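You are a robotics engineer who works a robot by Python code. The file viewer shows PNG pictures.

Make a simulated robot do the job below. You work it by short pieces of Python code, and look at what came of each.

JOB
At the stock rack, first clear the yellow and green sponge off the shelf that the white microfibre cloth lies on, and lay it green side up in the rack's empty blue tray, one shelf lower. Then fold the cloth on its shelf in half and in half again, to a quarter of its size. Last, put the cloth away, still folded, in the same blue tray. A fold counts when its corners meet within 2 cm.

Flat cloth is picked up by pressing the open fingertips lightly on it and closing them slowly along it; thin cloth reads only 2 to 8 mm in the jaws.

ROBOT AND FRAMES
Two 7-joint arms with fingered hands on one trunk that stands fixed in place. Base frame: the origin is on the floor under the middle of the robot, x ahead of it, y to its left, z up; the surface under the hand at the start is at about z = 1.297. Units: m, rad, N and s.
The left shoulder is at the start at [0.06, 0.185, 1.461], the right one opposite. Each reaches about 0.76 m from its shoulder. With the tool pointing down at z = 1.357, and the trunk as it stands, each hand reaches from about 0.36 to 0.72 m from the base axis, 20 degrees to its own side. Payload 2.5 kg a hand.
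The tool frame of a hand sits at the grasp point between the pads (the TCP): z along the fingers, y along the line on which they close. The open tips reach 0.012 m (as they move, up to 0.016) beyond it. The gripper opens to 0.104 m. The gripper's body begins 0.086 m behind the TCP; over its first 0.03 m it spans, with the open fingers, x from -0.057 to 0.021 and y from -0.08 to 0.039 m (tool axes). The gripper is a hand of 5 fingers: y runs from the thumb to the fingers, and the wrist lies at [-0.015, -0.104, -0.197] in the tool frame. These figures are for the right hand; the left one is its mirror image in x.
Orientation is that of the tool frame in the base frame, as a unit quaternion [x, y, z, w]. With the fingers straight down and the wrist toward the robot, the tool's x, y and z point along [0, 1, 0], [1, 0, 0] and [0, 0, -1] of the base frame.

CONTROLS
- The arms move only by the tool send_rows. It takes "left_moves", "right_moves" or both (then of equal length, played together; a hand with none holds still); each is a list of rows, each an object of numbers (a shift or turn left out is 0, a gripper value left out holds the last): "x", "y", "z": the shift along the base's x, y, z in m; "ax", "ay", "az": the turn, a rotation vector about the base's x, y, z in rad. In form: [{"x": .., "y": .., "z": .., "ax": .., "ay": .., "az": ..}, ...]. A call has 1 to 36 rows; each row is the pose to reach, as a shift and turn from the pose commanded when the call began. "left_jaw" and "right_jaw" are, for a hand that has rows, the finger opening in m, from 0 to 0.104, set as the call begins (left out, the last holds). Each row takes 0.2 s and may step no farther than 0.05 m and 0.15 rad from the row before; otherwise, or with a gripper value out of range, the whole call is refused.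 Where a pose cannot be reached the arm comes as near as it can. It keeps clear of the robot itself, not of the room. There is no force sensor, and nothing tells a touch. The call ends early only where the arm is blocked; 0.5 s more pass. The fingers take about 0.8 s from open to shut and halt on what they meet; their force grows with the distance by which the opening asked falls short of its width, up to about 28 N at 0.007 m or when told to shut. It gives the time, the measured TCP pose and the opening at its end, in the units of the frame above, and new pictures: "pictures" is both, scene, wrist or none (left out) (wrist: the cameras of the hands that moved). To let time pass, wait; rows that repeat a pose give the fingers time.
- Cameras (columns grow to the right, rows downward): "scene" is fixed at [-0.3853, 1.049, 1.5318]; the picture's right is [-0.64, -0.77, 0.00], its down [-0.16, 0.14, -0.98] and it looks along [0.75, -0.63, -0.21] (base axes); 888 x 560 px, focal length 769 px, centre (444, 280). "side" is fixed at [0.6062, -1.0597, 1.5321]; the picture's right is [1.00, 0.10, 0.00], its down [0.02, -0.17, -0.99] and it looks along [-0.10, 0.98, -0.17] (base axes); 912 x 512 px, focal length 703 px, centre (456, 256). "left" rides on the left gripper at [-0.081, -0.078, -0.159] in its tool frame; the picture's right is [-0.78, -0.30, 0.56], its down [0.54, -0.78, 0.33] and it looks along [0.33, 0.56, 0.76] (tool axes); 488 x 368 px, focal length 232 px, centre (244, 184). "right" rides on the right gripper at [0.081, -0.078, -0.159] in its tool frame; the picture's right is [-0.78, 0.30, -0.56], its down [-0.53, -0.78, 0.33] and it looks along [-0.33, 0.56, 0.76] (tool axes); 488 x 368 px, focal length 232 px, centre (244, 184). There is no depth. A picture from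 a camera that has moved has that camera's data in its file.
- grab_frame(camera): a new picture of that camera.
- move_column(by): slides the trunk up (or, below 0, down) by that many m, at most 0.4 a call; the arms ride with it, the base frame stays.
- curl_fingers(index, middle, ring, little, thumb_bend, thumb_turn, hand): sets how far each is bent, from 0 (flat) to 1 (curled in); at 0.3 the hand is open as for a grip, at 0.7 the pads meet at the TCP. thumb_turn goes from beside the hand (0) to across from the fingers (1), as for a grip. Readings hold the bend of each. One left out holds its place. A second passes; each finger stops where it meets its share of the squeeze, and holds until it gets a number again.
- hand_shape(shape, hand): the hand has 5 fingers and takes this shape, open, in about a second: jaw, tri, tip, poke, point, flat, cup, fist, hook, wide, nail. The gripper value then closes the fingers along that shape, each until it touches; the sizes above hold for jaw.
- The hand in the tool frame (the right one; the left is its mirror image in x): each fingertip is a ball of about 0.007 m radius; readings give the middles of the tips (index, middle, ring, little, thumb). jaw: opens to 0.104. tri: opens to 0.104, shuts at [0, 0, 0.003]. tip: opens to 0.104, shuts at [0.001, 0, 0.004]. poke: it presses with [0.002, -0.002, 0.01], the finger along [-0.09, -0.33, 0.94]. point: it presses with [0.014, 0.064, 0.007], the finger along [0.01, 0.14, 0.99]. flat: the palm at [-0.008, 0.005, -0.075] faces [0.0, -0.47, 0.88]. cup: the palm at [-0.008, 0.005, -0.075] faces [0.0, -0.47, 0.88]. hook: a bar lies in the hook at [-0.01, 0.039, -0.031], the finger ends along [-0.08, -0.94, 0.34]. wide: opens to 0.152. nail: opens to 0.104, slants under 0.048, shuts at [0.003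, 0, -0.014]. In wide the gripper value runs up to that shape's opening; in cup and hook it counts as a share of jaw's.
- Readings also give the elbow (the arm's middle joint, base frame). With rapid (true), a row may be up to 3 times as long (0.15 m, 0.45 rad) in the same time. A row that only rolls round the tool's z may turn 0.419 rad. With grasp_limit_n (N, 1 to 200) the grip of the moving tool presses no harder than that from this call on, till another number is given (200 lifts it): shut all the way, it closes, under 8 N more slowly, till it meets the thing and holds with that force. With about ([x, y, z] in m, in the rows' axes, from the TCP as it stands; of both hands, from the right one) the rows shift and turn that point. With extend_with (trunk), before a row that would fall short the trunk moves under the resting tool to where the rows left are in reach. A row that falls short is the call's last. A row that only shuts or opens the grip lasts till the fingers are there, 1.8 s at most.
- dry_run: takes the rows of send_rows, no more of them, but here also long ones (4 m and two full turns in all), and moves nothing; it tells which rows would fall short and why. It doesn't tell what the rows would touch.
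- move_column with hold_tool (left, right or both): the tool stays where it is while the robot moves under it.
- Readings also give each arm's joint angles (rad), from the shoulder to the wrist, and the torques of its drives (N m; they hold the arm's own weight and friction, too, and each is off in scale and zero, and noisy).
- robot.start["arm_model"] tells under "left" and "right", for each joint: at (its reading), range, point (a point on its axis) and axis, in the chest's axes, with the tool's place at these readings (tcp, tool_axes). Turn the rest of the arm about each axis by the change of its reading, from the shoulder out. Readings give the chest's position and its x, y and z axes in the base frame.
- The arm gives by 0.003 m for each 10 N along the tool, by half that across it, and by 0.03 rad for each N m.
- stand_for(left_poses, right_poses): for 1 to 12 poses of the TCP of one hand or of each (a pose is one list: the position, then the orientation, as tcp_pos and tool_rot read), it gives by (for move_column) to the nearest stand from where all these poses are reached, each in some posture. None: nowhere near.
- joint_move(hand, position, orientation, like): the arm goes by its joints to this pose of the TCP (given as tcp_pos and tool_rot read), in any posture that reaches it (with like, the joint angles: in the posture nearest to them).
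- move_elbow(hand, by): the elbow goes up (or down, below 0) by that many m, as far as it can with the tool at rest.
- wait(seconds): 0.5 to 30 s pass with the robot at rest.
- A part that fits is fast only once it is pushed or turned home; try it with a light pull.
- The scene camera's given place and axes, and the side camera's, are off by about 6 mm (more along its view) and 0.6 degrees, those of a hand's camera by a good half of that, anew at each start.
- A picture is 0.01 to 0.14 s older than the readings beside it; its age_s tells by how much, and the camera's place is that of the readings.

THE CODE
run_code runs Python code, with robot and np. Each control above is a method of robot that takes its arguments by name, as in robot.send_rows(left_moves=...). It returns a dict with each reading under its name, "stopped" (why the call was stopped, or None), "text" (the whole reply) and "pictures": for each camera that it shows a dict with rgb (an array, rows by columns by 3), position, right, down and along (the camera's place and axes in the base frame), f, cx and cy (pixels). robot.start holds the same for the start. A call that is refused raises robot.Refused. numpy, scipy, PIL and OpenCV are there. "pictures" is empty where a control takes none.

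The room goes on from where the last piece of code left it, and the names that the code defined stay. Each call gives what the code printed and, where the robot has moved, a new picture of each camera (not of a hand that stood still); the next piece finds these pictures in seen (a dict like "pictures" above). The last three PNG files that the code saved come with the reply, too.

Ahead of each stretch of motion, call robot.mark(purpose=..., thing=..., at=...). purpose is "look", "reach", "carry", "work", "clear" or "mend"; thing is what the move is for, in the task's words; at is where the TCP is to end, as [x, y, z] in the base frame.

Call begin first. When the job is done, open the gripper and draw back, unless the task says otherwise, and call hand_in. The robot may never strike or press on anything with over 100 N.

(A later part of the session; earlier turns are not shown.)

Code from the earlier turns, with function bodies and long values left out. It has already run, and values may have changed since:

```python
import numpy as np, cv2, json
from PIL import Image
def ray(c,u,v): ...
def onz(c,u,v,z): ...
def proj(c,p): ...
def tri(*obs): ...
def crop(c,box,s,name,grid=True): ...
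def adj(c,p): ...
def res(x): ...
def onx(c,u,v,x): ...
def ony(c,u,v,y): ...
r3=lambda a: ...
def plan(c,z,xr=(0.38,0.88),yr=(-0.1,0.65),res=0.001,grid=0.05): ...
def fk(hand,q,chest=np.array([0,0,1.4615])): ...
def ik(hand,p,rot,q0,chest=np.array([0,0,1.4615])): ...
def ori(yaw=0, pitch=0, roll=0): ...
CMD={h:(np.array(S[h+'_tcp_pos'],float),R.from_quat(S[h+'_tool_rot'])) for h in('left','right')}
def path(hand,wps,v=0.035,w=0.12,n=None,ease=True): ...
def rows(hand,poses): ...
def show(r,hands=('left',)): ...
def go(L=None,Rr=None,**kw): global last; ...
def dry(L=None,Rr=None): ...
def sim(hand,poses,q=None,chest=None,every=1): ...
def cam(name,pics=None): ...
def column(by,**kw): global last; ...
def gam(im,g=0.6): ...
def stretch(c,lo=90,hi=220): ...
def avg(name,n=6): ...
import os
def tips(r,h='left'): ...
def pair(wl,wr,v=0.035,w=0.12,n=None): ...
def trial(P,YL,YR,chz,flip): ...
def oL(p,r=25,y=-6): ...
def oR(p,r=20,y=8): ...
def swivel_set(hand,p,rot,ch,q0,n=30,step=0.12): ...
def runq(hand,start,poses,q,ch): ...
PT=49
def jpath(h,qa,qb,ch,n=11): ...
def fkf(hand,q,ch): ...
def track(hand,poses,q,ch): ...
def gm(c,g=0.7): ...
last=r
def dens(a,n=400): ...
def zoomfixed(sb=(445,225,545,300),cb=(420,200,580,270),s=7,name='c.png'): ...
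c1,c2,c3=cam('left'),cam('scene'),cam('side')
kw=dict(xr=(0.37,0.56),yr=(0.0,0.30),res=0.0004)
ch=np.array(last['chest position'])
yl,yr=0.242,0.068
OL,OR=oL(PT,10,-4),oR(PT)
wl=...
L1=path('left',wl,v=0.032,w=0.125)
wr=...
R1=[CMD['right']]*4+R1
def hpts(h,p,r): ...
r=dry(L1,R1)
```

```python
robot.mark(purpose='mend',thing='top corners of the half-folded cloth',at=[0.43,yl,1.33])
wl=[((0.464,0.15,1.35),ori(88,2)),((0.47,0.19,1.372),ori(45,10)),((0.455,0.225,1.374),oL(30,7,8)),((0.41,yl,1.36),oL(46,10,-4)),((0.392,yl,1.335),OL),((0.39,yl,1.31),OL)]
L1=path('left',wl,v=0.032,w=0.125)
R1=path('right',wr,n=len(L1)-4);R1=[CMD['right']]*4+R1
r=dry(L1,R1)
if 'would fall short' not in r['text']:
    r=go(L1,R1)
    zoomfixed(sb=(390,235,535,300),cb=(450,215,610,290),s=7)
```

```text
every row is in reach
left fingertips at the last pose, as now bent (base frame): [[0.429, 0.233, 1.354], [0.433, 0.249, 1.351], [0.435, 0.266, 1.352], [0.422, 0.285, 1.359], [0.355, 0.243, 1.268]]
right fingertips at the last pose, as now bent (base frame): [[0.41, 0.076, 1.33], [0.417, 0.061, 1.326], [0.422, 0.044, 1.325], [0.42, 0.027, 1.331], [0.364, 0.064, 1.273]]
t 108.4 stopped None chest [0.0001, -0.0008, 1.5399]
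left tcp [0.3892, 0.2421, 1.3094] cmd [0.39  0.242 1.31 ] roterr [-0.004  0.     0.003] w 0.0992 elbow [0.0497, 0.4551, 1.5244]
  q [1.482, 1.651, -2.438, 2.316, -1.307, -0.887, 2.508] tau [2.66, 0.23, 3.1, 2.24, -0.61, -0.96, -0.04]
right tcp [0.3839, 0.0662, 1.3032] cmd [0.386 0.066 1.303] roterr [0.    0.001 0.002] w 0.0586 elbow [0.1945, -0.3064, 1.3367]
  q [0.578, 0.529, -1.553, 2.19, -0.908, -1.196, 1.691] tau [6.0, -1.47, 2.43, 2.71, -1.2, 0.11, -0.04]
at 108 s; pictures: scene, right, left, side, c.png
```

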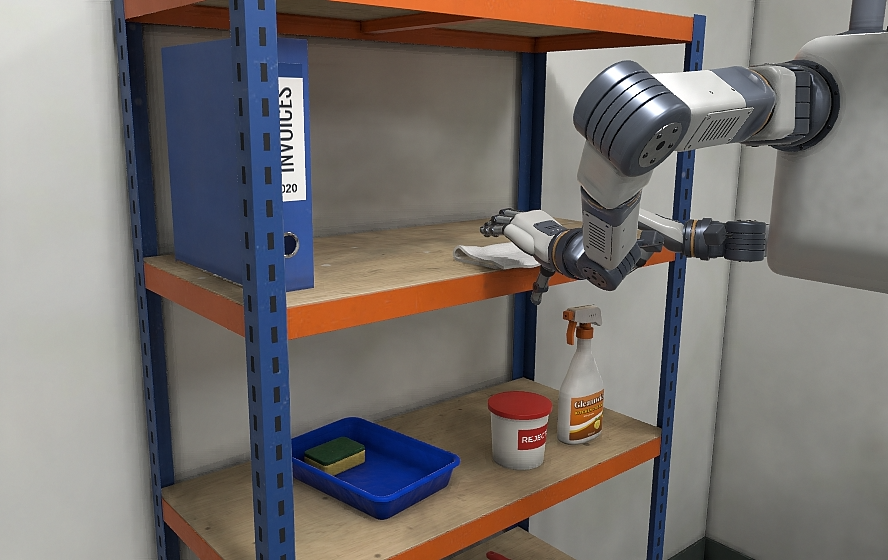

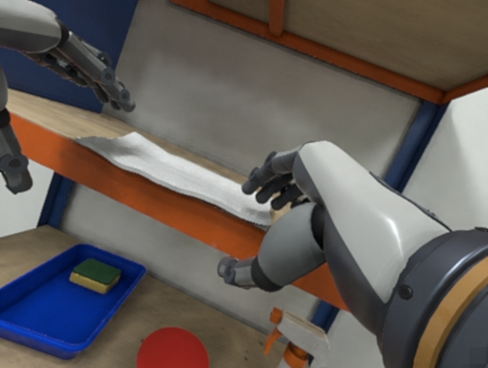

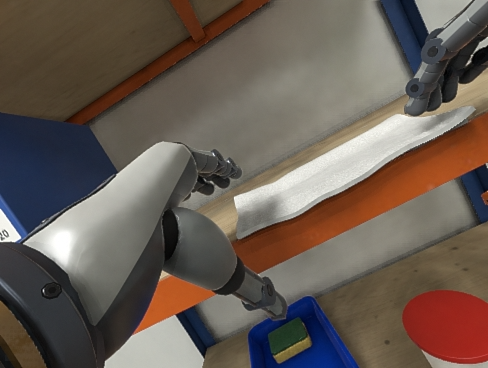

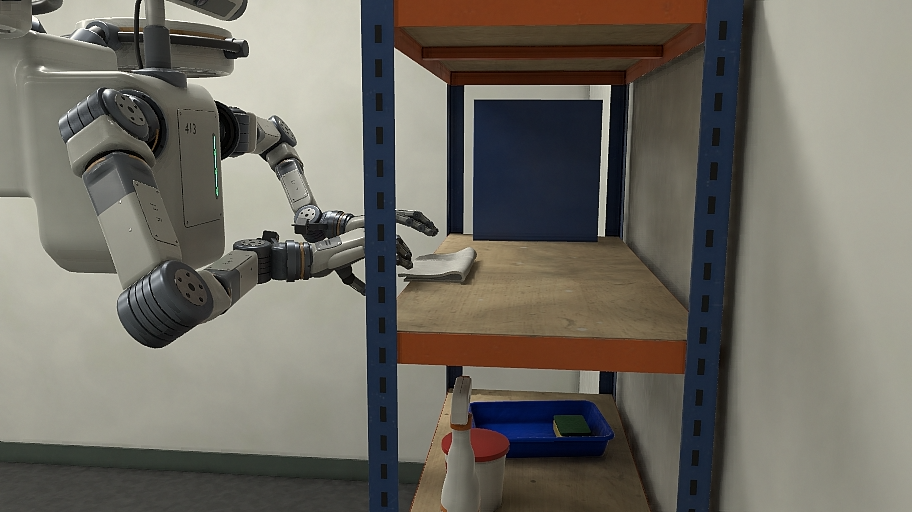

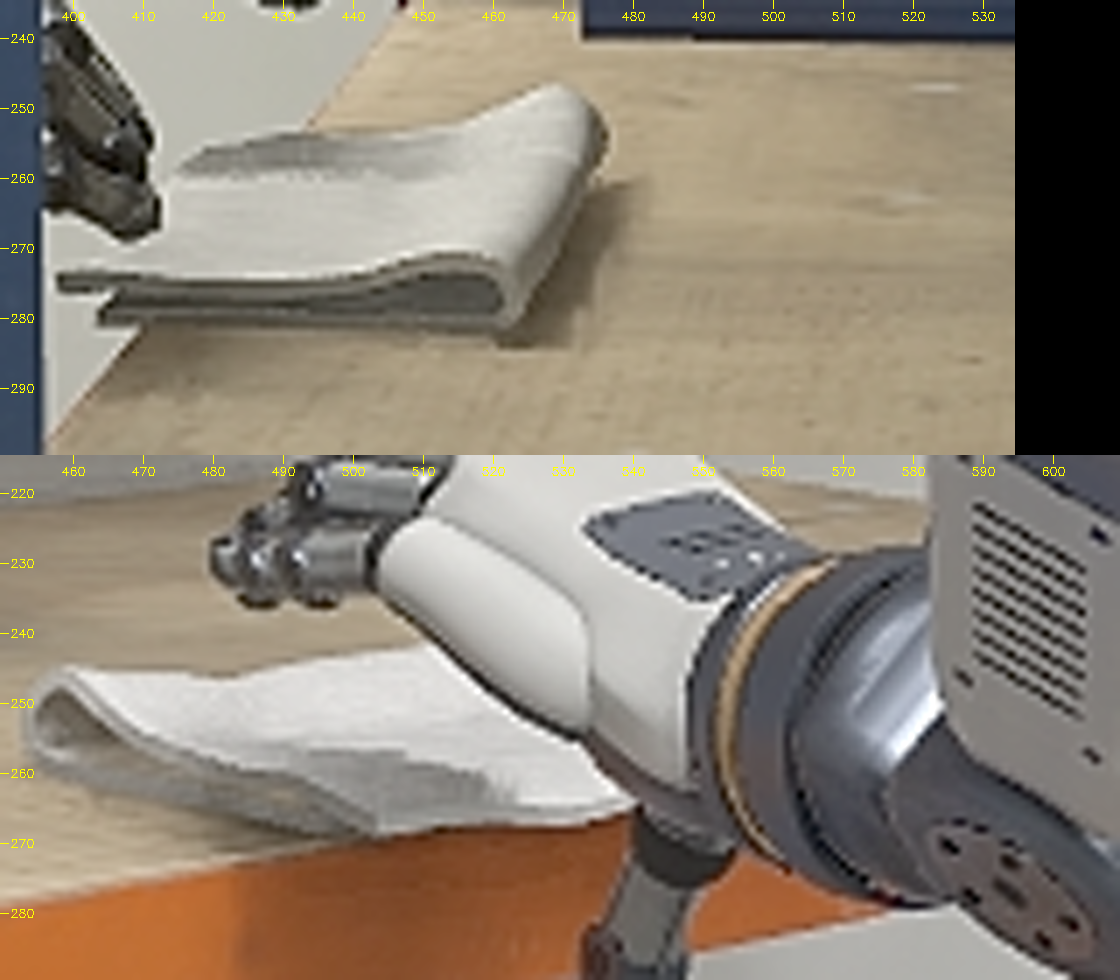

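```python
P16=dict(seen)
crop(gm(seen['left']),(220,90,488,260),4,'a.png')
crop(gm(seen['right']),(60,110,290,250),5,'b.png')
```

```text
at 108 s; pictures: a.png, b.png
```

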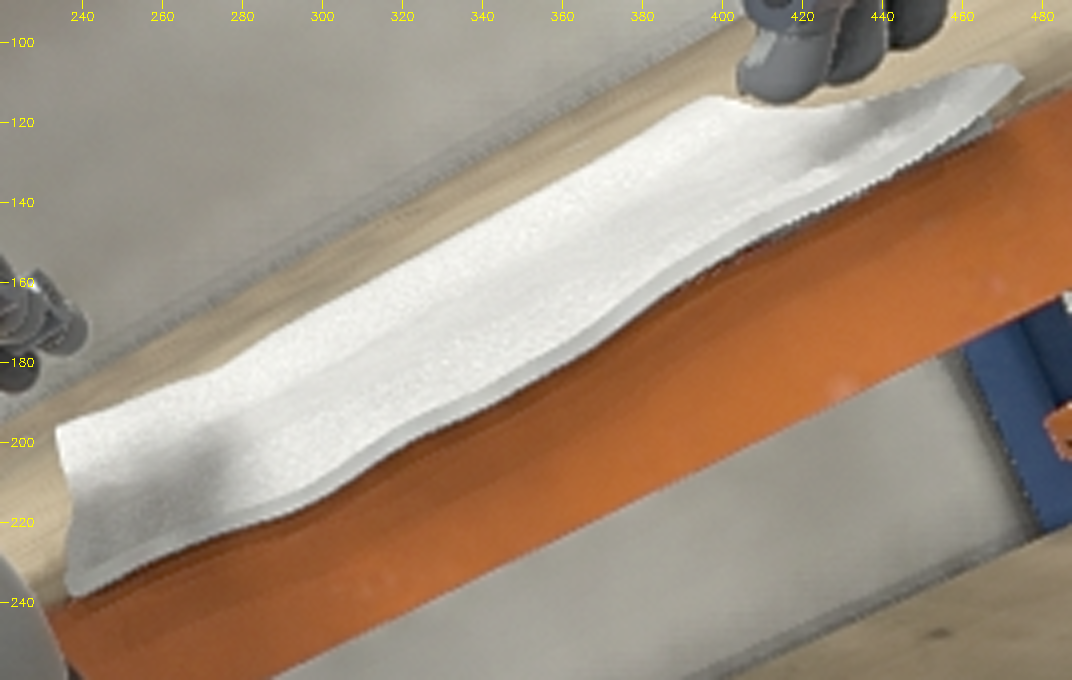

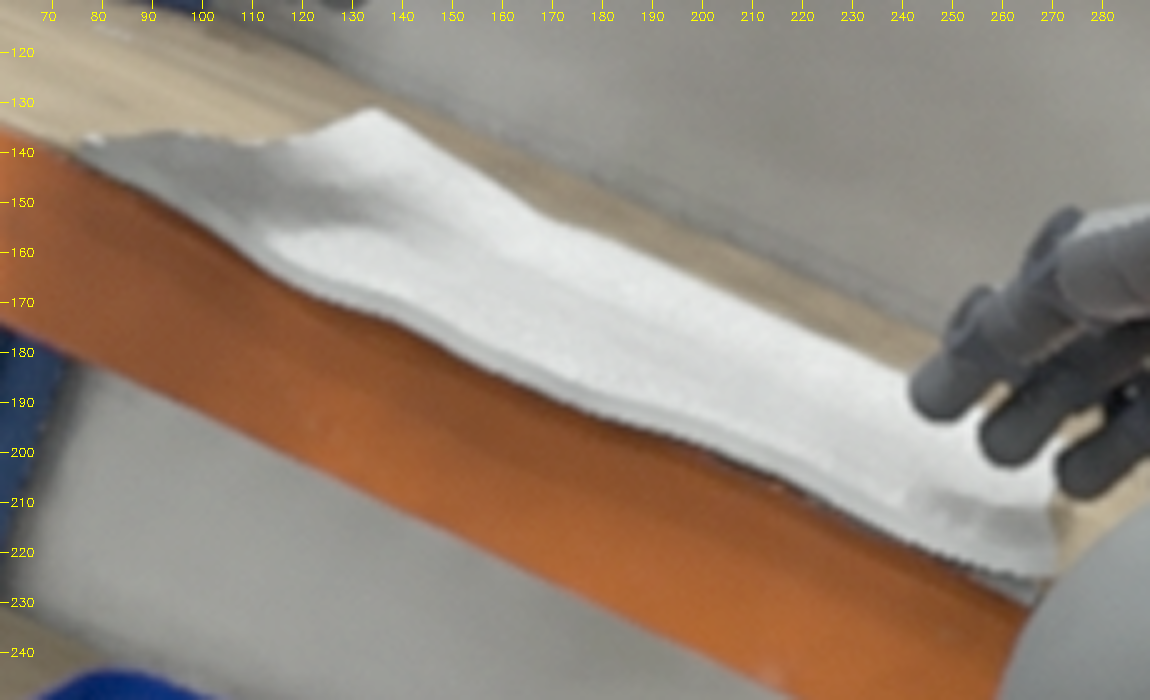

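```python
c1,c2,c3,c4=cam('left'),cam('scene'),cam('side'),cam('right')
print('left top',tri((c1,237.5,237),(c4,75.5,139),(c2,503.5,267.5)),tri((c1,237.5,237),(c4,75.5,139)))
print('left bottom',r3(onz(c2,496.5,268,1.2995)),r3(ony(c2,496.5,268,0.257)),r3(ony(c2,503.5,267.5,0.257)))
print('right top',tri((c1,473.5,106.5),(c4,270.5,222.5),(c3,397.7,274.3)))
print('right bottom',tri((c1,466.5,120),(c4,267,228),(c3,403.5,279.3)))
print('shelf lip from left/right cams',tri((c1,487,111),(c4,266,232)))
print(np.round(tips(last),4),np.round(tips(last,'right'),4))
```

```text
left top (array([0.4086, 0.2573, 1.3026]), [0.001, 0.0007, 0.001]) (array([0.4115, 0.2589, 1.3023]), [0.0001, 0.0001])
left bottom [0.42 0.26 1.3 ] [0.423 0.257 1.299] [0.408 0.257 1.302]
right top (array([0.4067, 0.0426, 1.309 ]), [0.0018, 0.0013, 0.0008])
right bottom (array([0.4161, 0.0432, 1.3001]), [0.0007, 0.0007, 0.0004])
shelf lip from left/right cams (array([0.3936, 0.0447, 1.3041]), [0.0023, 0.0023])
[[0.4276 0.2336 1.3541]
 [0.4331 0.249  1.3501]
 [0.4336 0.2667 1.352 ]
 [0.42   0.285  1.3586]
 [0.3515 0.2437 1.264 ]] [[0.408  0.0768 1.3297]
 [0.4143 0.0612 1.3264]
 [0.4194 0.045  1.3259]
 [0.4184 0.0269 1.3309]
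 [0.3627 0.0637 1.2733]]
at 108 s; pictures: none, as the robot has not moved
```

```python
yl,yr=0.237,0.064
xs=[(0.395,1.305),(0.405,1.304),(0.418,1.304),(0.426,1.305),(0.4268,1.312),(0.4268,1.321),(0.428,1.328),(0.431,1.333)]
L1=[(np.array([x,yl+(0.003 if i==0 else 0),z]),OL) for i,(x,z) in enumerate(xs)]
R1=[(np.array([x-(0.004 if i==0 else 0.0005),yr,z]),OR) for i,(x,z) in enumerate(xs)]
r=dry(L1,R1)
if 'would fall short' not in r['text']:
    r=go(L1,R1,left_jaw=0.042,right_jaw=0.042)
    print(np.round(tips(r),4),np.round(tips(r,'right'),4))
def handzoom(bl=(200,170,340,310),br=(170,170,310,310),s=5,name='a.png'):
    pl=robot.grab_frame(camera='left')['pictures']['left'];pr=robot.grab_frame(camera='right')['pictures']['right']
    crop(gm(pl),bl,s,'t1.png');crop(gm(pr),br,s,'t2.png')
    i1=np.array(Image.open('t1.png'));i2=np.array(Image.open('t2.png'));os.remove('t1.png');os.remove('t2.png')
    Image.fromarray(np.hstack([i1,i2])).save(name);return pl,pr
_=handzoom()
zoomfixed(sb=(390,235,535,300),cb=(450,215,610,290),s=7)
```

```text
every row is in reach
left fingertips at the last pose, as now bent (base frame): [[0.47, 0.228, 1.377], [0.475, 0.244, 1.374], [0.476, 0.261, 1.375], [0.462, 0.28, 1.382], [0.394, 0.239, 1.287]]
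right fingertips at the last pose, as now bent (base frame): [[0.455, 0.074, 1.36], [0.461, 0.059, 1.356], [0.466, 0.042, 1.355], [0.465, 0.025, 1.361], [0.408, 0.062, 1.303]]
t 110.3 stopped None chest [-0.0001, 0.0005, 1.5377]
left tcp [0.4317, 0.2374, 1.3339] cmd [0.431 0.237 1.333] roterr [-0.     0.002  0.006] w 0.0418 elbow [0.068, 0.4537, 1.5251]
  q [1.546, 1.588, -2.314, 2.3, -1.087, -0.794, 2.417] tau [3.71, 0.33, 3.8, 1.63, -0.77, -0.93, 0.05]
right tcp [0.4307, 0.0658, 1.3329] cmd [0.4305 0.064  1.333 ] roterr [-0.001  0.002  0.002] w 0.0426 elbow [0.2177, -0.3031, 1.3556]
  q [0.705, 0.534, -1.45, 2.178, -0.7, -1.136, 1.642] tau [7.46, -0.66, 2.83, 2.65, -1.3, 0.08, -0.03]
[[0.4517 0.2295 1.3536]
 [0.455  0.2463 1.3513]
 [0.4563 0.2638 1.3519]
 [0.4514 0.279  1.3605]
 [0.4141 0.2378 1.3098]] [[0.4492 0.0753 1.3532]
 [0.4556 0.0612 1.3486]
 [0.4598 0.0443 1.3486]
 [0.4585 0.0252 1.3547]
 [0.4133 0.0631 1.3092]]
at 110 s; pictures: scene, right, left, side, a.png, c.png
```

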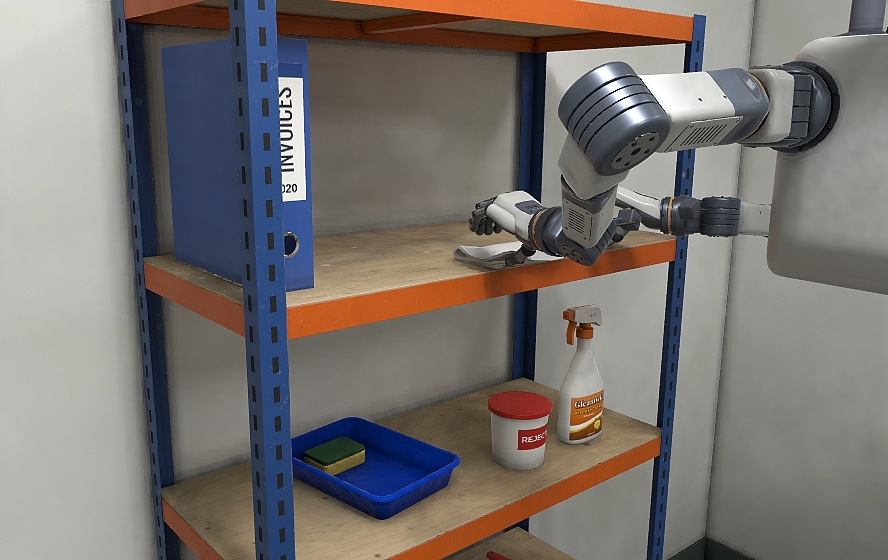

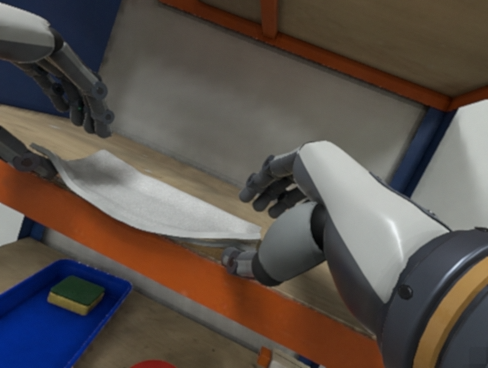

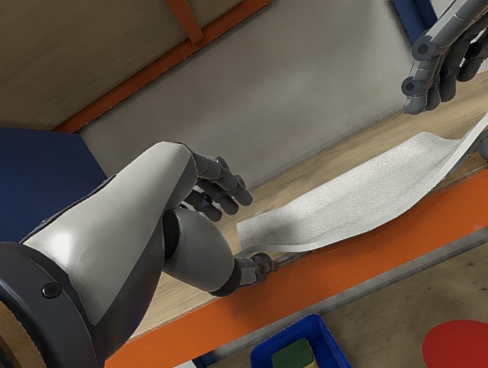

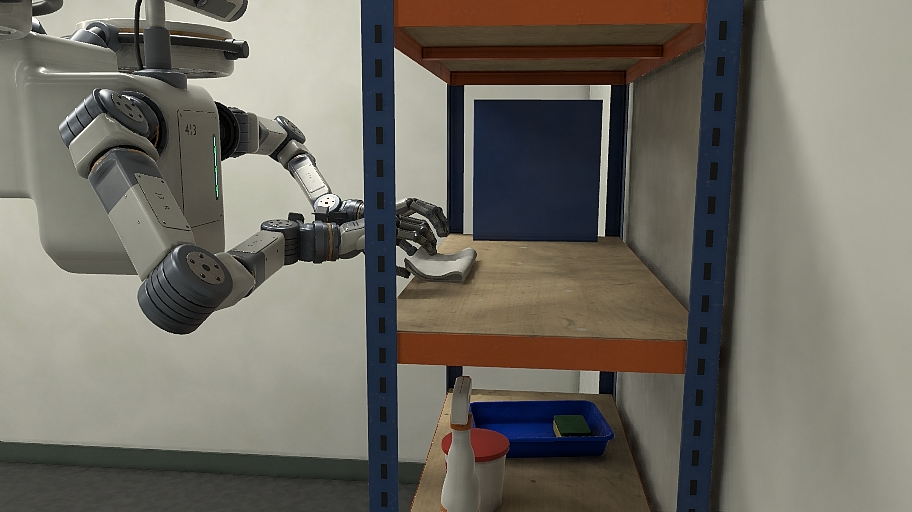

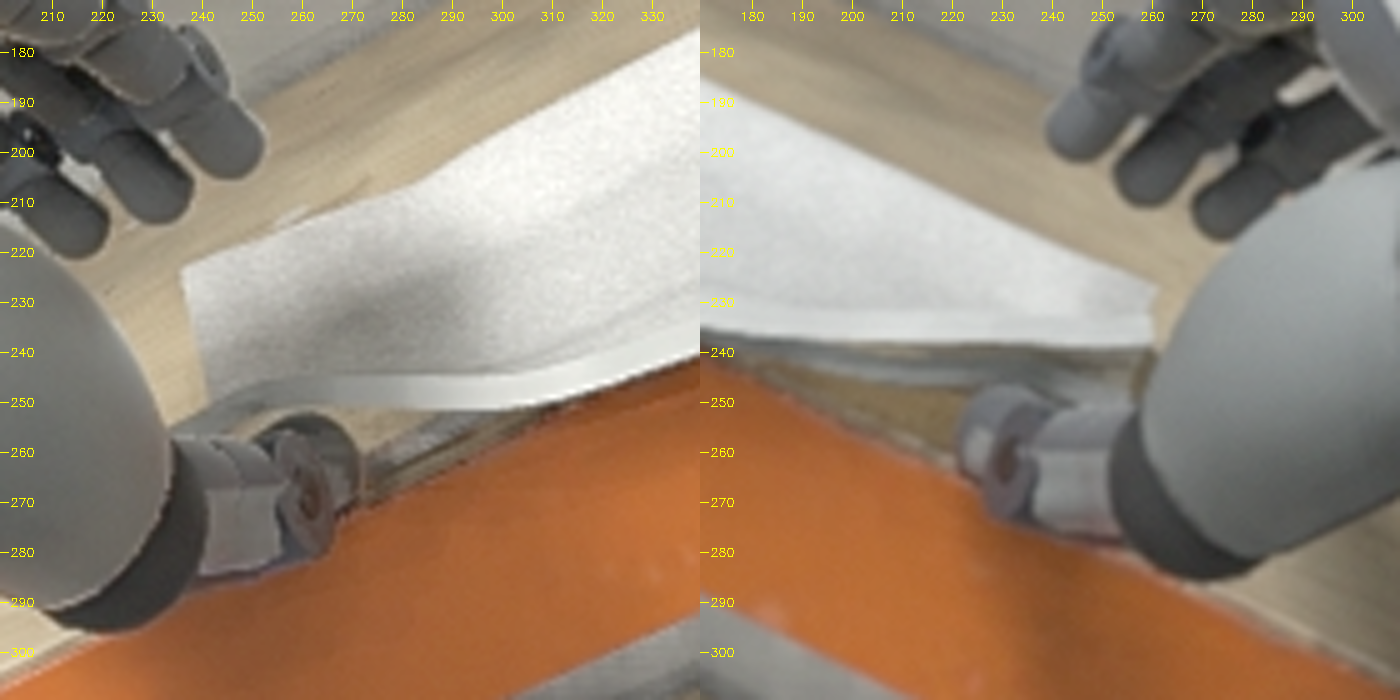

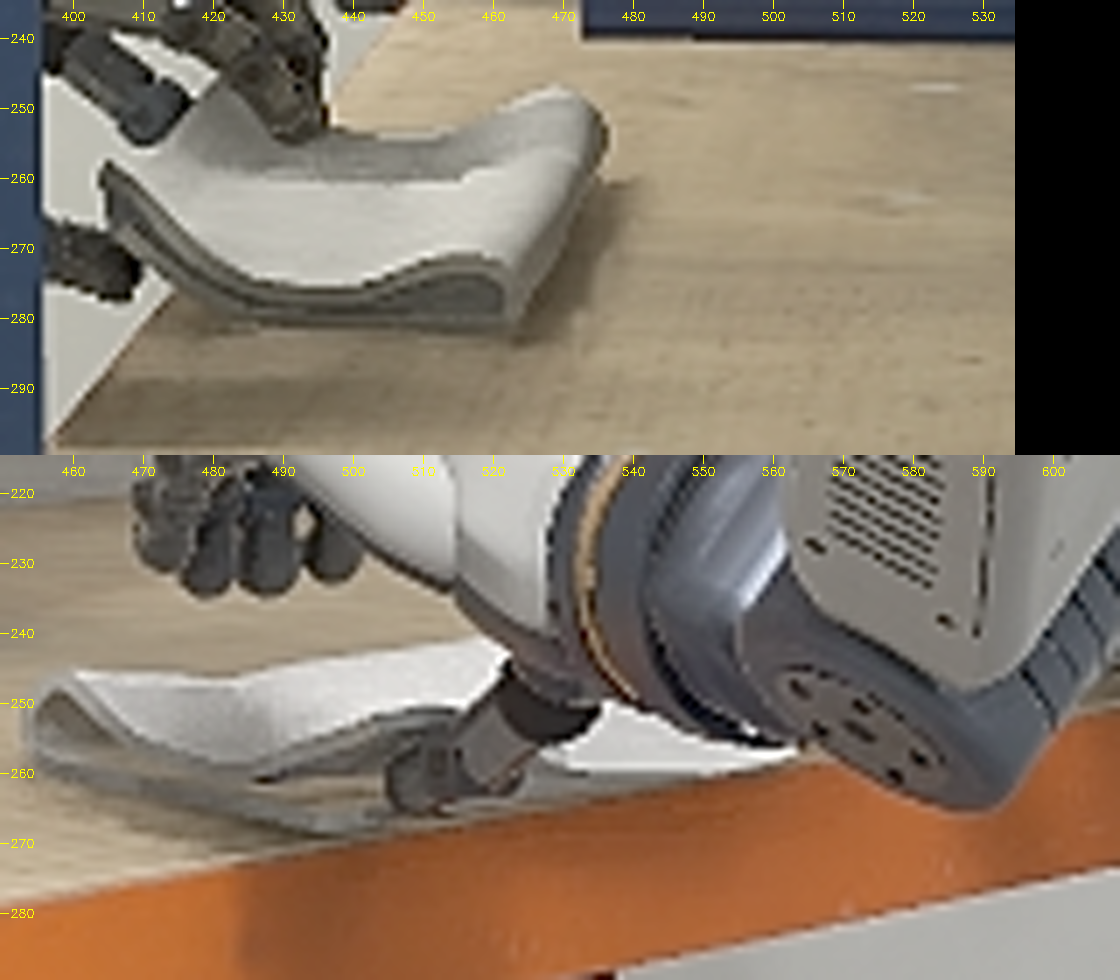

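```python
L1=[(np.array([x,yl,z]),OL) for x,z in[(0.432,1.333),(0.433,1.332),(0.434,1.331),(0.434,1.331),(0.434,1.331)]]
R1=[(np.array([x,yr,z]),OR) for x,z in[(0.429,1.3335),(0.427,1.334),(0.425,1.3345),(0.4235,1.335),(0.423,1.335)]]
r=go(L1,R1,left_jaw=0.0,grasp_limit_n=14)
print(r['left_fingertips']);print(np.round(tips(r,'right'),4))
_=handzoom()
zoomfixed(sb=(390,235,535,300),cb=(450,215,610,290),s=7)
```

```text
t 111.8 stopped None chest [-0.0001, 0.0005, 1.5377]
left tcp [0.4344, 0.2357, 1.3311] cmd [0.434 0.237 1.331] roterr [-0.003  0.002  0.005] w 0.0016 elbow [0.0738, 0.4561, 1.525]
  q [1.543, 1.571, -2.313, 2.286, -1.084, -0.803, 2.423] tau [4.22, 0.53, 3.9, 1.6, -0.69, -0.85, 0.01]
right tcp [0.4225, 0.0644, 1.3332] cmd [0.423 0.064 1.335] roterr [-0.001 -0.001  0.001] w 0.0426 elbow [0.2171, -0.3055, 1.3552]
  q [0.691, 0.534, -1.456, 2.203, -0.712, -1.155, 1.628] tau [6.88, -1.12, 2.71, 2.52, -1.25, 0.26, -0.01]
[[-0.0054, 0.0072, 0.004], [0.0109, 0.0088, 0.0038], [0.0279, 0.009, 0.0003], [0.0429, 0.01, -0.0115], [0.001, -0.0097, 0.0022]]
[[0.4409 0.0739 1.3535]
 [0.4473 0.0598 1.349 ]
 [0.4516 0.0429 1.349 ]
 [0.4502 0.0238 1.355 ]
 [0.4052 0.0617 1.3095]]
at 117 s; pictures: scene, right, left, side, a.png, c.png
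```

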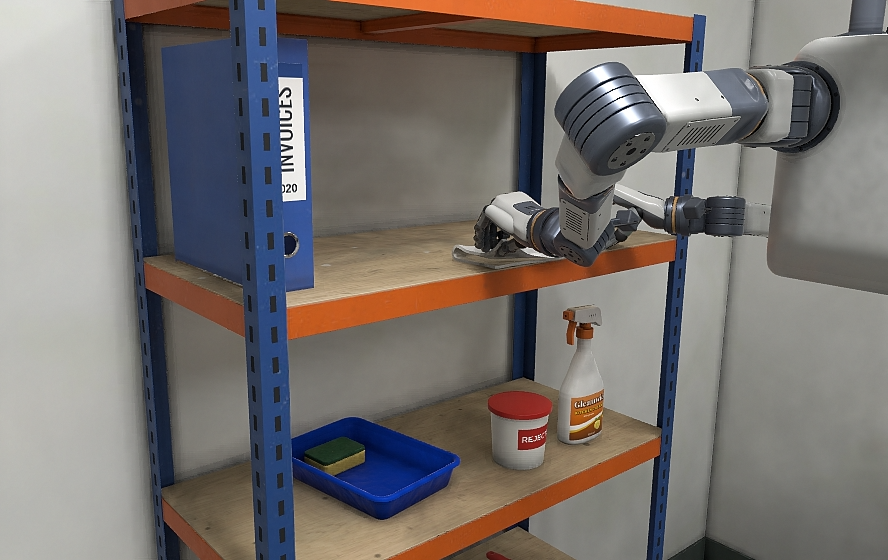

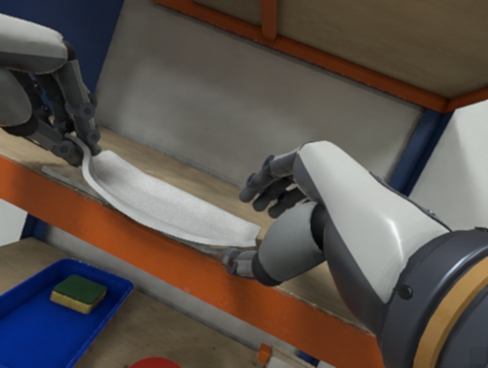

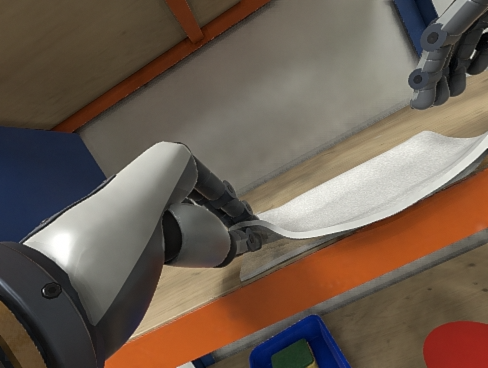

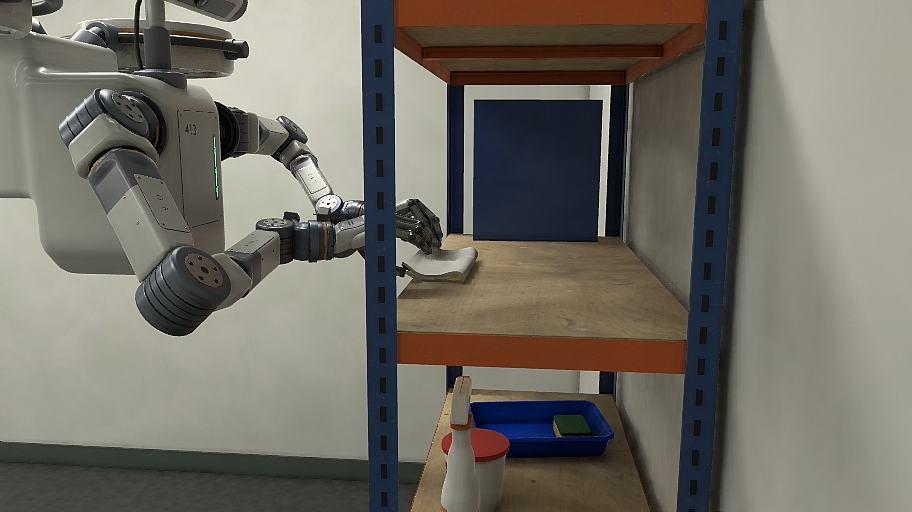

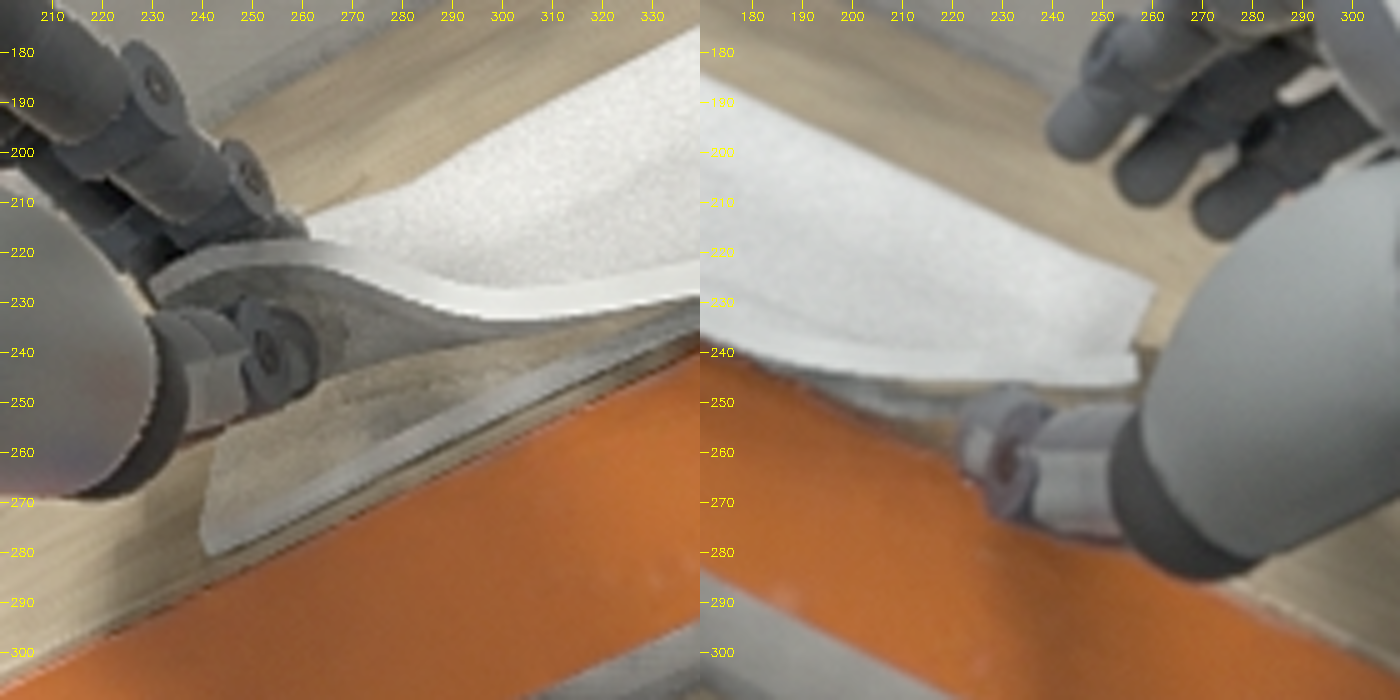

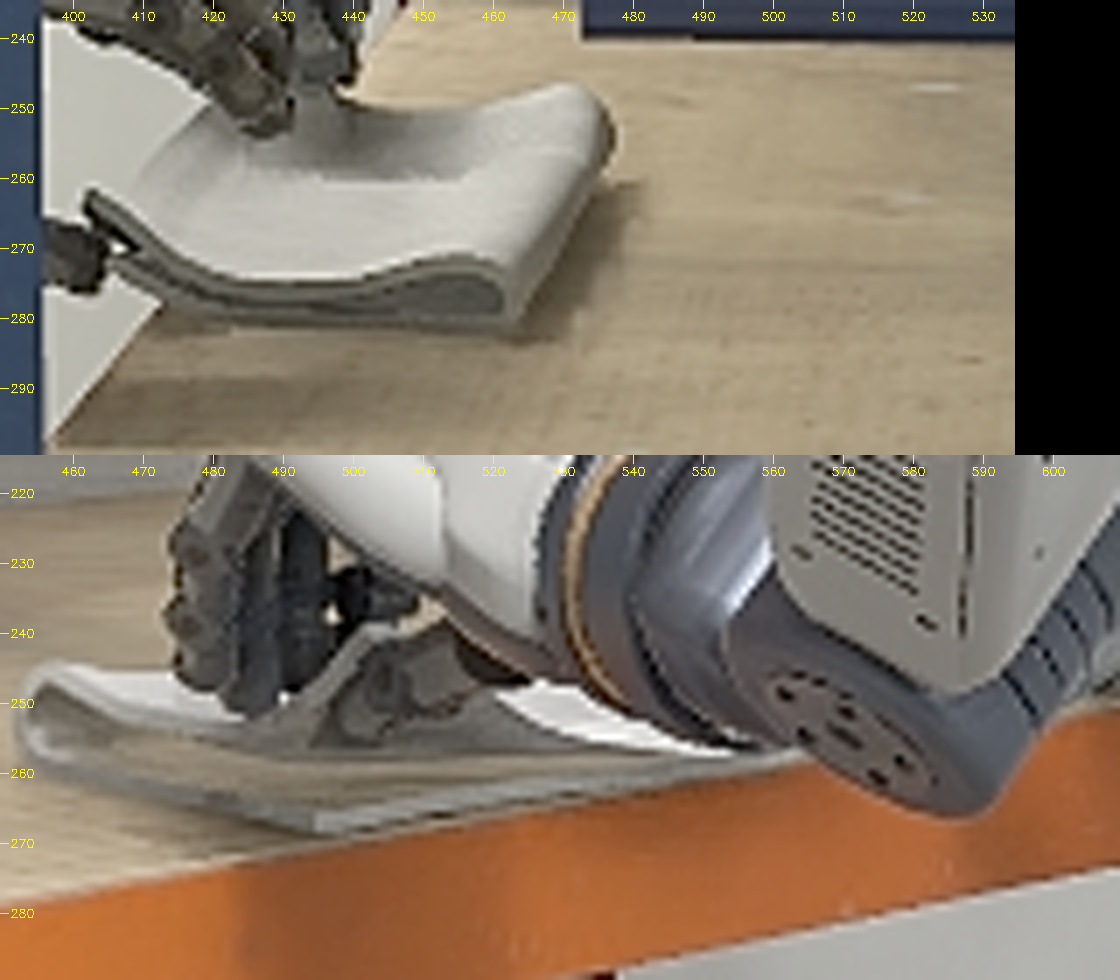

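```python
P17=dict(seen)
c1,c2,c3,c4=cam('left'),cam('scene'),cam('side'),cam('right')
crop(gm(seen['right']),(20,110,160,220),7,'a.png')
pb,e=tri((c1,241,279),(c2,495,267.3));print('bottom corner',pb,e)
pt,e=tri((c1,230,227),(c2,503,238.5));print('top corner',pt,e)
for uv in[(503,238.5),(497,244),(492,250),(487,254),(480,254.5),(470,252),(462,248),(456,246),(452.5,251),(455,257)]: print(uv,r3(ony(c2,*uv,0.256)))
```

```text
bottom corner [0.4235 0.2598 1.3005] [0.0005, 0.0005]
top corner [0.4221 0.2454 1.3429] [0.0006, 0.0006]
(503, 238.5) [0.411 0.256 1.345]
(497, 244) [0.424 0.256 1.335]
(492, 250) [0.434 0.256 1.324]
(487, 254) [0.445 0.256 1.317]
(480, 254.5) [0.461 0.256 1.314]
(470, 252) [0.483 0.256 1.314]
(462, 248) [0.502 0.256 1.318]
(456, 246) [0.516 0.256 1.319]
(452.5, 251) [0.525 0.256 1.31 ]
(455, 257) [0.519 0.256 1.301]
at 117 s; pictures: a.png
```

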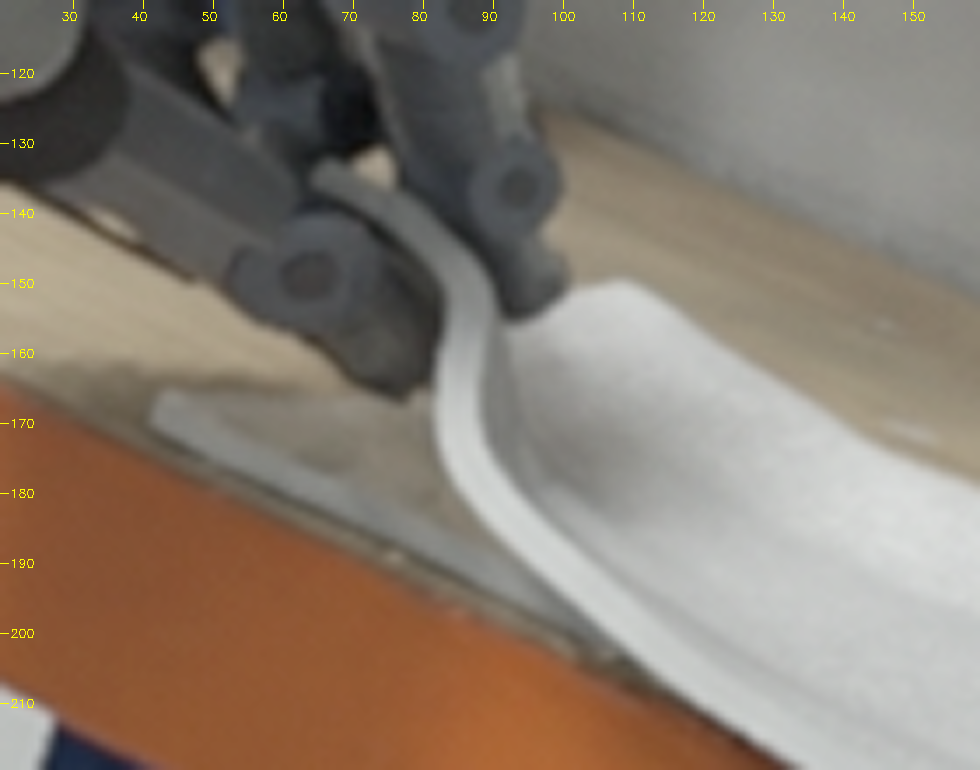

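```python
robot.mark(purpose='mend',thing='top corner of the half-folded cloth',at=[0.443,0.241,1.321])
L1=path('left',[((0.442,0.239,1.330),oL(52,10,-4)),((0.444,0.241,1.3215),oL(56,10,-4))],n=6)
R1=path('right',[((0.412,0.063,1.328),OR),((0.392,0.055,1.325),OR)],n=6)
r=dry(L1,R1)
if 'would fall short' not in r['text']:
    r=go(L1,R1)
    print(np.round(tips(r),4))
_=handzoom(bl=(200,170,340,310),br=(30,110,170,250))
zoomfixed(sb=(390,235,535,300),cb=(440,215,600,290),s=7)
```

```text
every row is in reach
left fingertips at the last pose, as now bent (base frame): [[0.45, 0.235, 1.323], [0.453, 0.25, 1.321], [0.45, 0.268, 1.319], [0.445, 0.285, 1.325], [0.443, 0.242, 1.312]]
right fingertips at the last pose, as now bent (base frame): [[0.41, 0.065, 1.345], [0.417, 0.049, 1.341], [0.421, 0.033, 1.341], [0.42, 0.015, 1.347], [0.375, 0.054, 1.301]]
t 119.5 stopped None chest [0.0007, -0.0001, 1.5365]
left tcp [0.4441, 0.2394, 1.3217] cmd [0.444  0.241  1.3215] roterr [0.    0.007 0.003] w 0.0 elbow [0.0993, 0.4499, 1.5142]
  q [1.318, 1.466, -2.192, 2.166, -1.269, -0.983, 2.567] tau [5.18, 2.05, 3.69, 1.64, -0.57, -0.88, -0.04]
right tcp [0.3912, 0.0568, 1.3262] cmd [0.392 0.055 1.325] roterr [-0.001 -0.001  0.001] w 0.0426 elbow [0.1986, -0.313, 1.3438]
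  q [0.613, 0.572, -1.501, 2.283, -0.815, -1.201, 1.627] tau [6.4, -0.52, 2.46, 2.56, -1.15, 0.21, -0.03]
[[0.4502 0.2337 1.3241]
 [0.4533 0.2495 1.3202]
 [0.4503 0.2664 1.3186]
 [0.4447 0.2842 1.3262]
 [0.4425 0.2405 1.3117]]
at 124 s; pictures: scene, right, left, side, a.png, c.png
```

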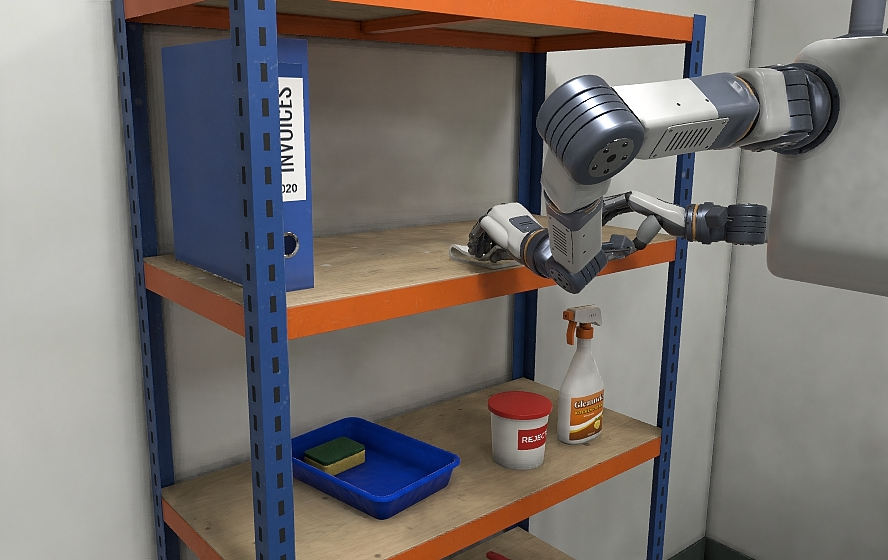

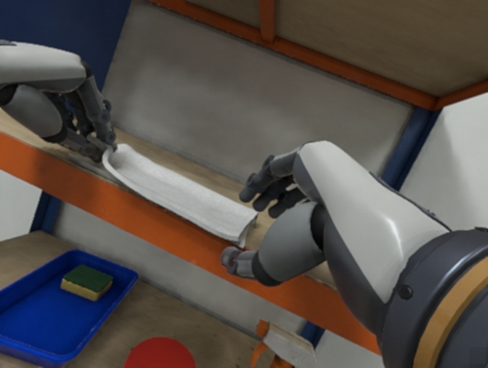

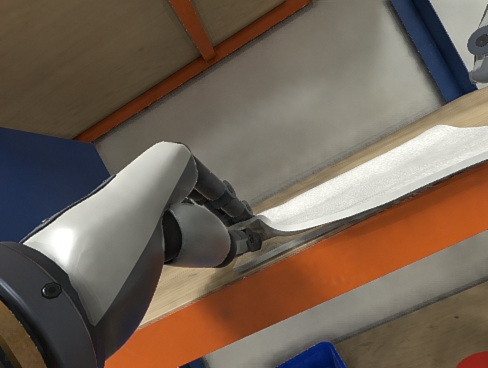

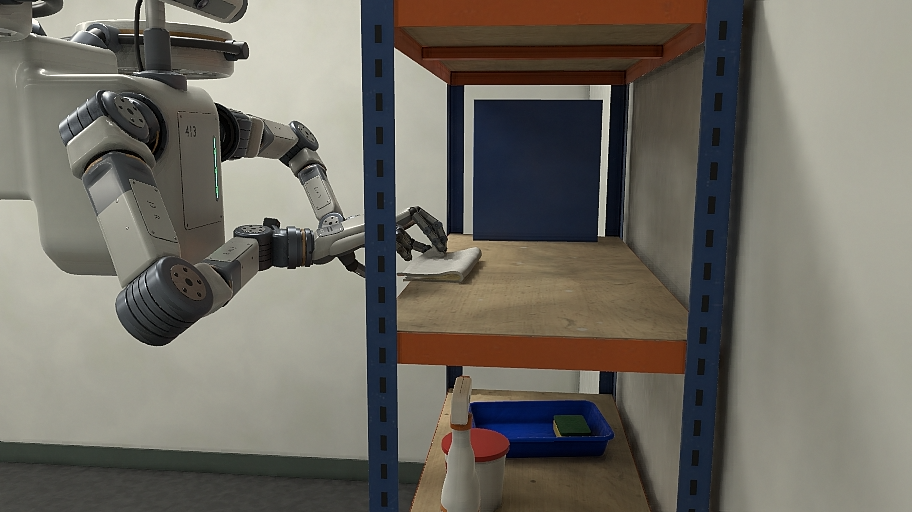

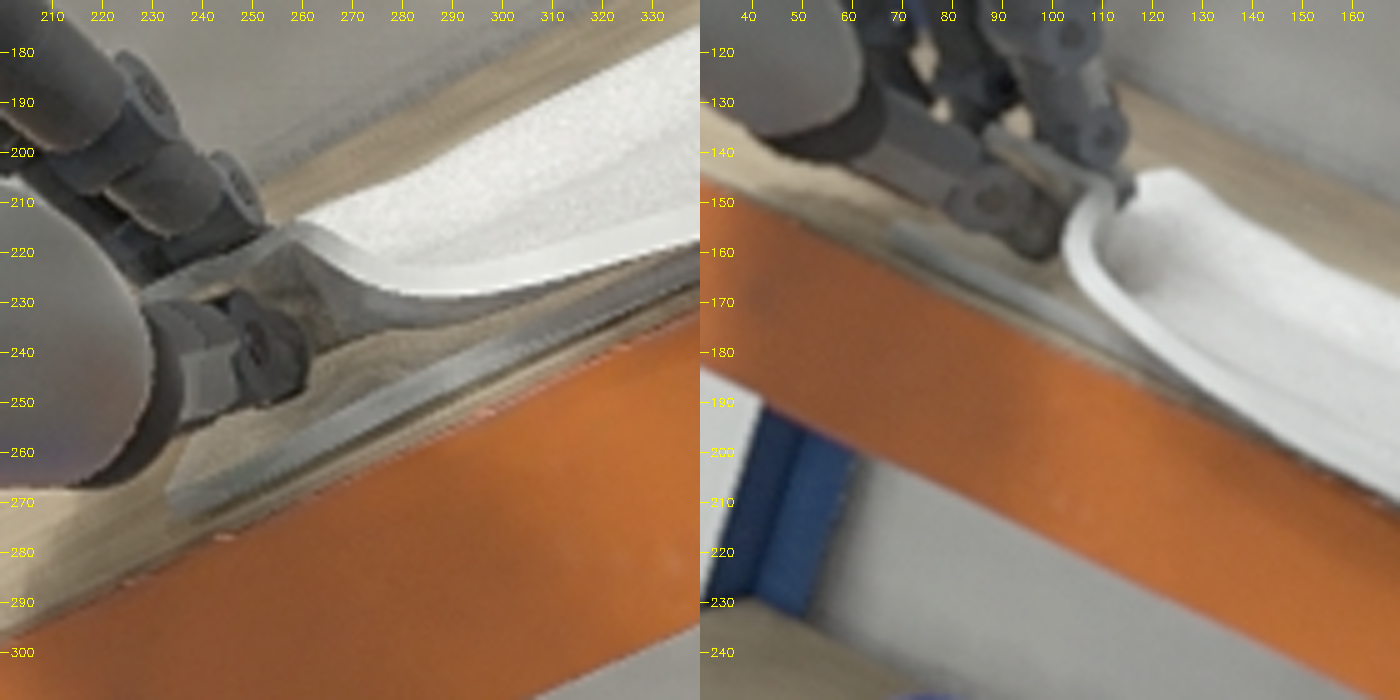

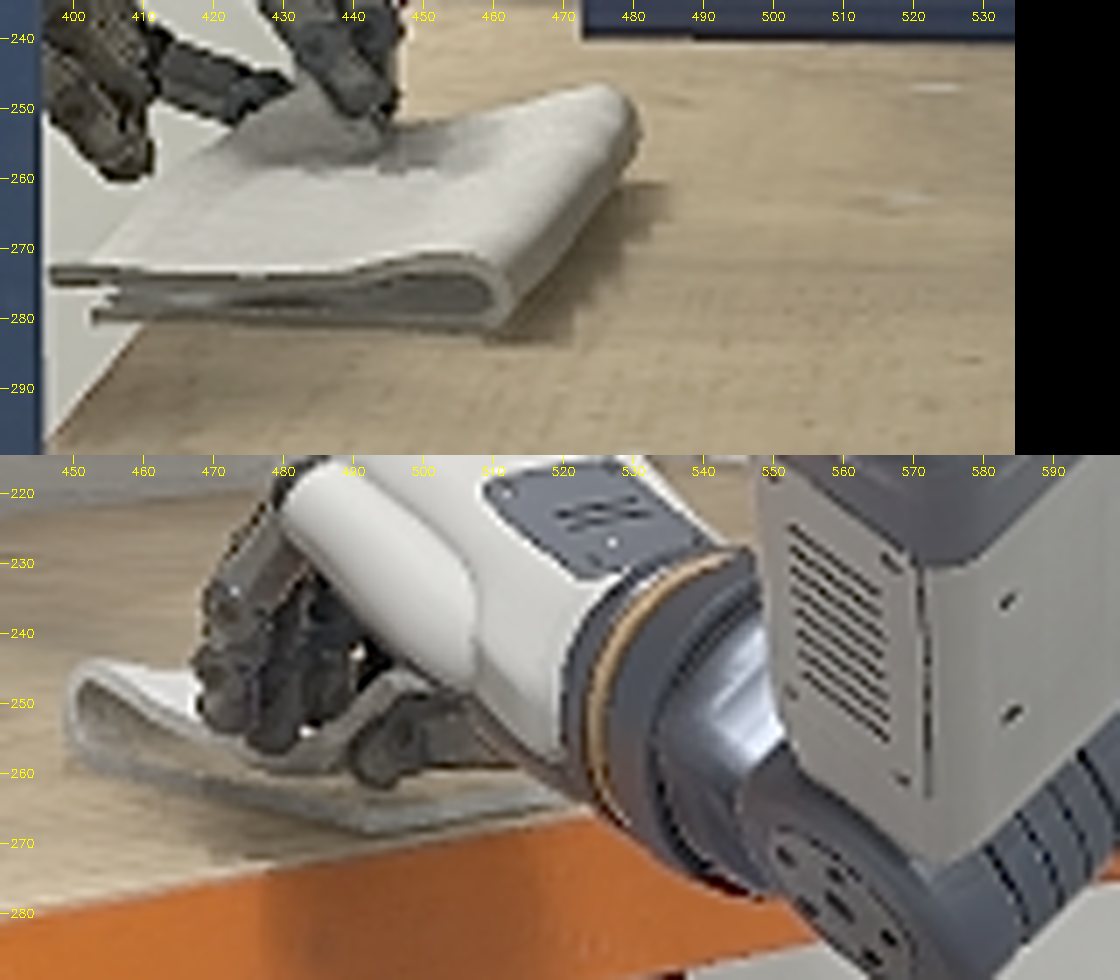

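```python
P18=dict(seen)
c1,c2,c3,c4=cam('left'),cam('scene'),cam('side'),cam('right')
pb,e=tri((c1,235,271),(c2,492,267),(c4,68.5,156.5));print('bottom corner',pb,e)
pt,e=tri((c1,228,229.5),(c2,497,246),(c4,88,136));print('top corner',pt,e)
for uv in[(497,246),(491,251),(486,257),(482,258.5),(476,258),(466,252.5),(458,248),(453,246),(449.5,251),(452,257.5)]: print(uv,r3(ony(c2,*uv,0.258)))
```

```text
bottom corner [0.4294 0.2608 1.3004] [0.0008, 0.0009, 0.0013]
top corner [0.4316 0.2495 1.3305] [0.0019, 0.0009, 0.0018]
(497, 246) [0.422 0.258 1.332]
(491, 251) [0.434 0.258 1.323]
(486, 257) [0.445 0.258 1.312]
(482, 258.5) [0.454 0.258 1.309]
(476, 258) [0.467 0.258 1.307]
(466, 252.5) [0.49  0.258 1.313]
(458, 248) [0.509 0.258 1.317]
(453, 246) [0.521 0.258 1.319]
(449.5, 251) [0.53  0.258 1.31 ]
(452, 257.5) [0.524 0.258 1.3  ]
at 124 s; pictures: none, as the robot has not moved
```

```python
robot.mark(purpose='clear',thing='half-folded cloth',at=[0.45,0.29,1.36])
r=robot.curl_fingers(hand='left',index=0.45,middle=0.45,ring=0.45,little=0.45);last=r
print(r['left_fingertips'],r['left_bend'])
L1=path('left',[((0.445,0.262,1.3225),oL(56,10,-4)),((0.444,0.285,1.324),oL(54,9,-6)),((0.445,0.293,1.345),oL(45,6,-12)),((0.46,0.28,1.372),ori(-30,25))],v=0.018,w=0.1)
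R1=path('right',[((0.385,0.03,1.35),oR(42,18)),((0.39,-0.06,1.385),oR(15,10)),((0.35,-0.15,1.41),oR(-7,3)),((0.315,-0.20,1.42),oR(-12,0))],n=len(L1))
print(len(L1))
r=dry(L1,R1)
if 'would fall short' not in r['text']:
    r=go(L1,R1)
zoomfixed(sb=(390,235,535,300),cb=(440,215,610,290),s=7)
```

```text
[[-0.006, 0.0304, 0.0078], [0.0109, 0.0249, 0.0048], [0.0267, 0.0139, -0.0001], [0.0483, 0.0284, -0.009], [-0.0018, 0.0141, -0.0044]] [0.49, 0.55, 0.65, 0.52, 0.72, 1.0]
11
right hand would fall short: row 3, 4, 5, 6, 7, 8, 9, 10, 11 (row 3: joint 4 at its end (1 is at the shoulder); short by 0.022 m and 0.105 rad; another posture of the arm reaches the last pose; with extend_with the robot looks for a place from which the rows are in reach)
left fingertips at the last pose, as now bent (base frame): [[0.487, 0.257, 1.379], [0.49, 0.275, 1.381], [0.489, 0.293, 1.379], [0.501, 0.308, 1.392], [0.471, 0.271, 1.384]]
right fingertips at the last pose, as now bent (base frame): [[0.34, -0.19, 1.41], [0.343, -0.207, 1.41], [0.347, -0.223, 1.414], [0.354, -0.237, 1.426], [0.286, -0.204, 1.423]]
at 128 s; pictures: scene, left, side, c.png
```

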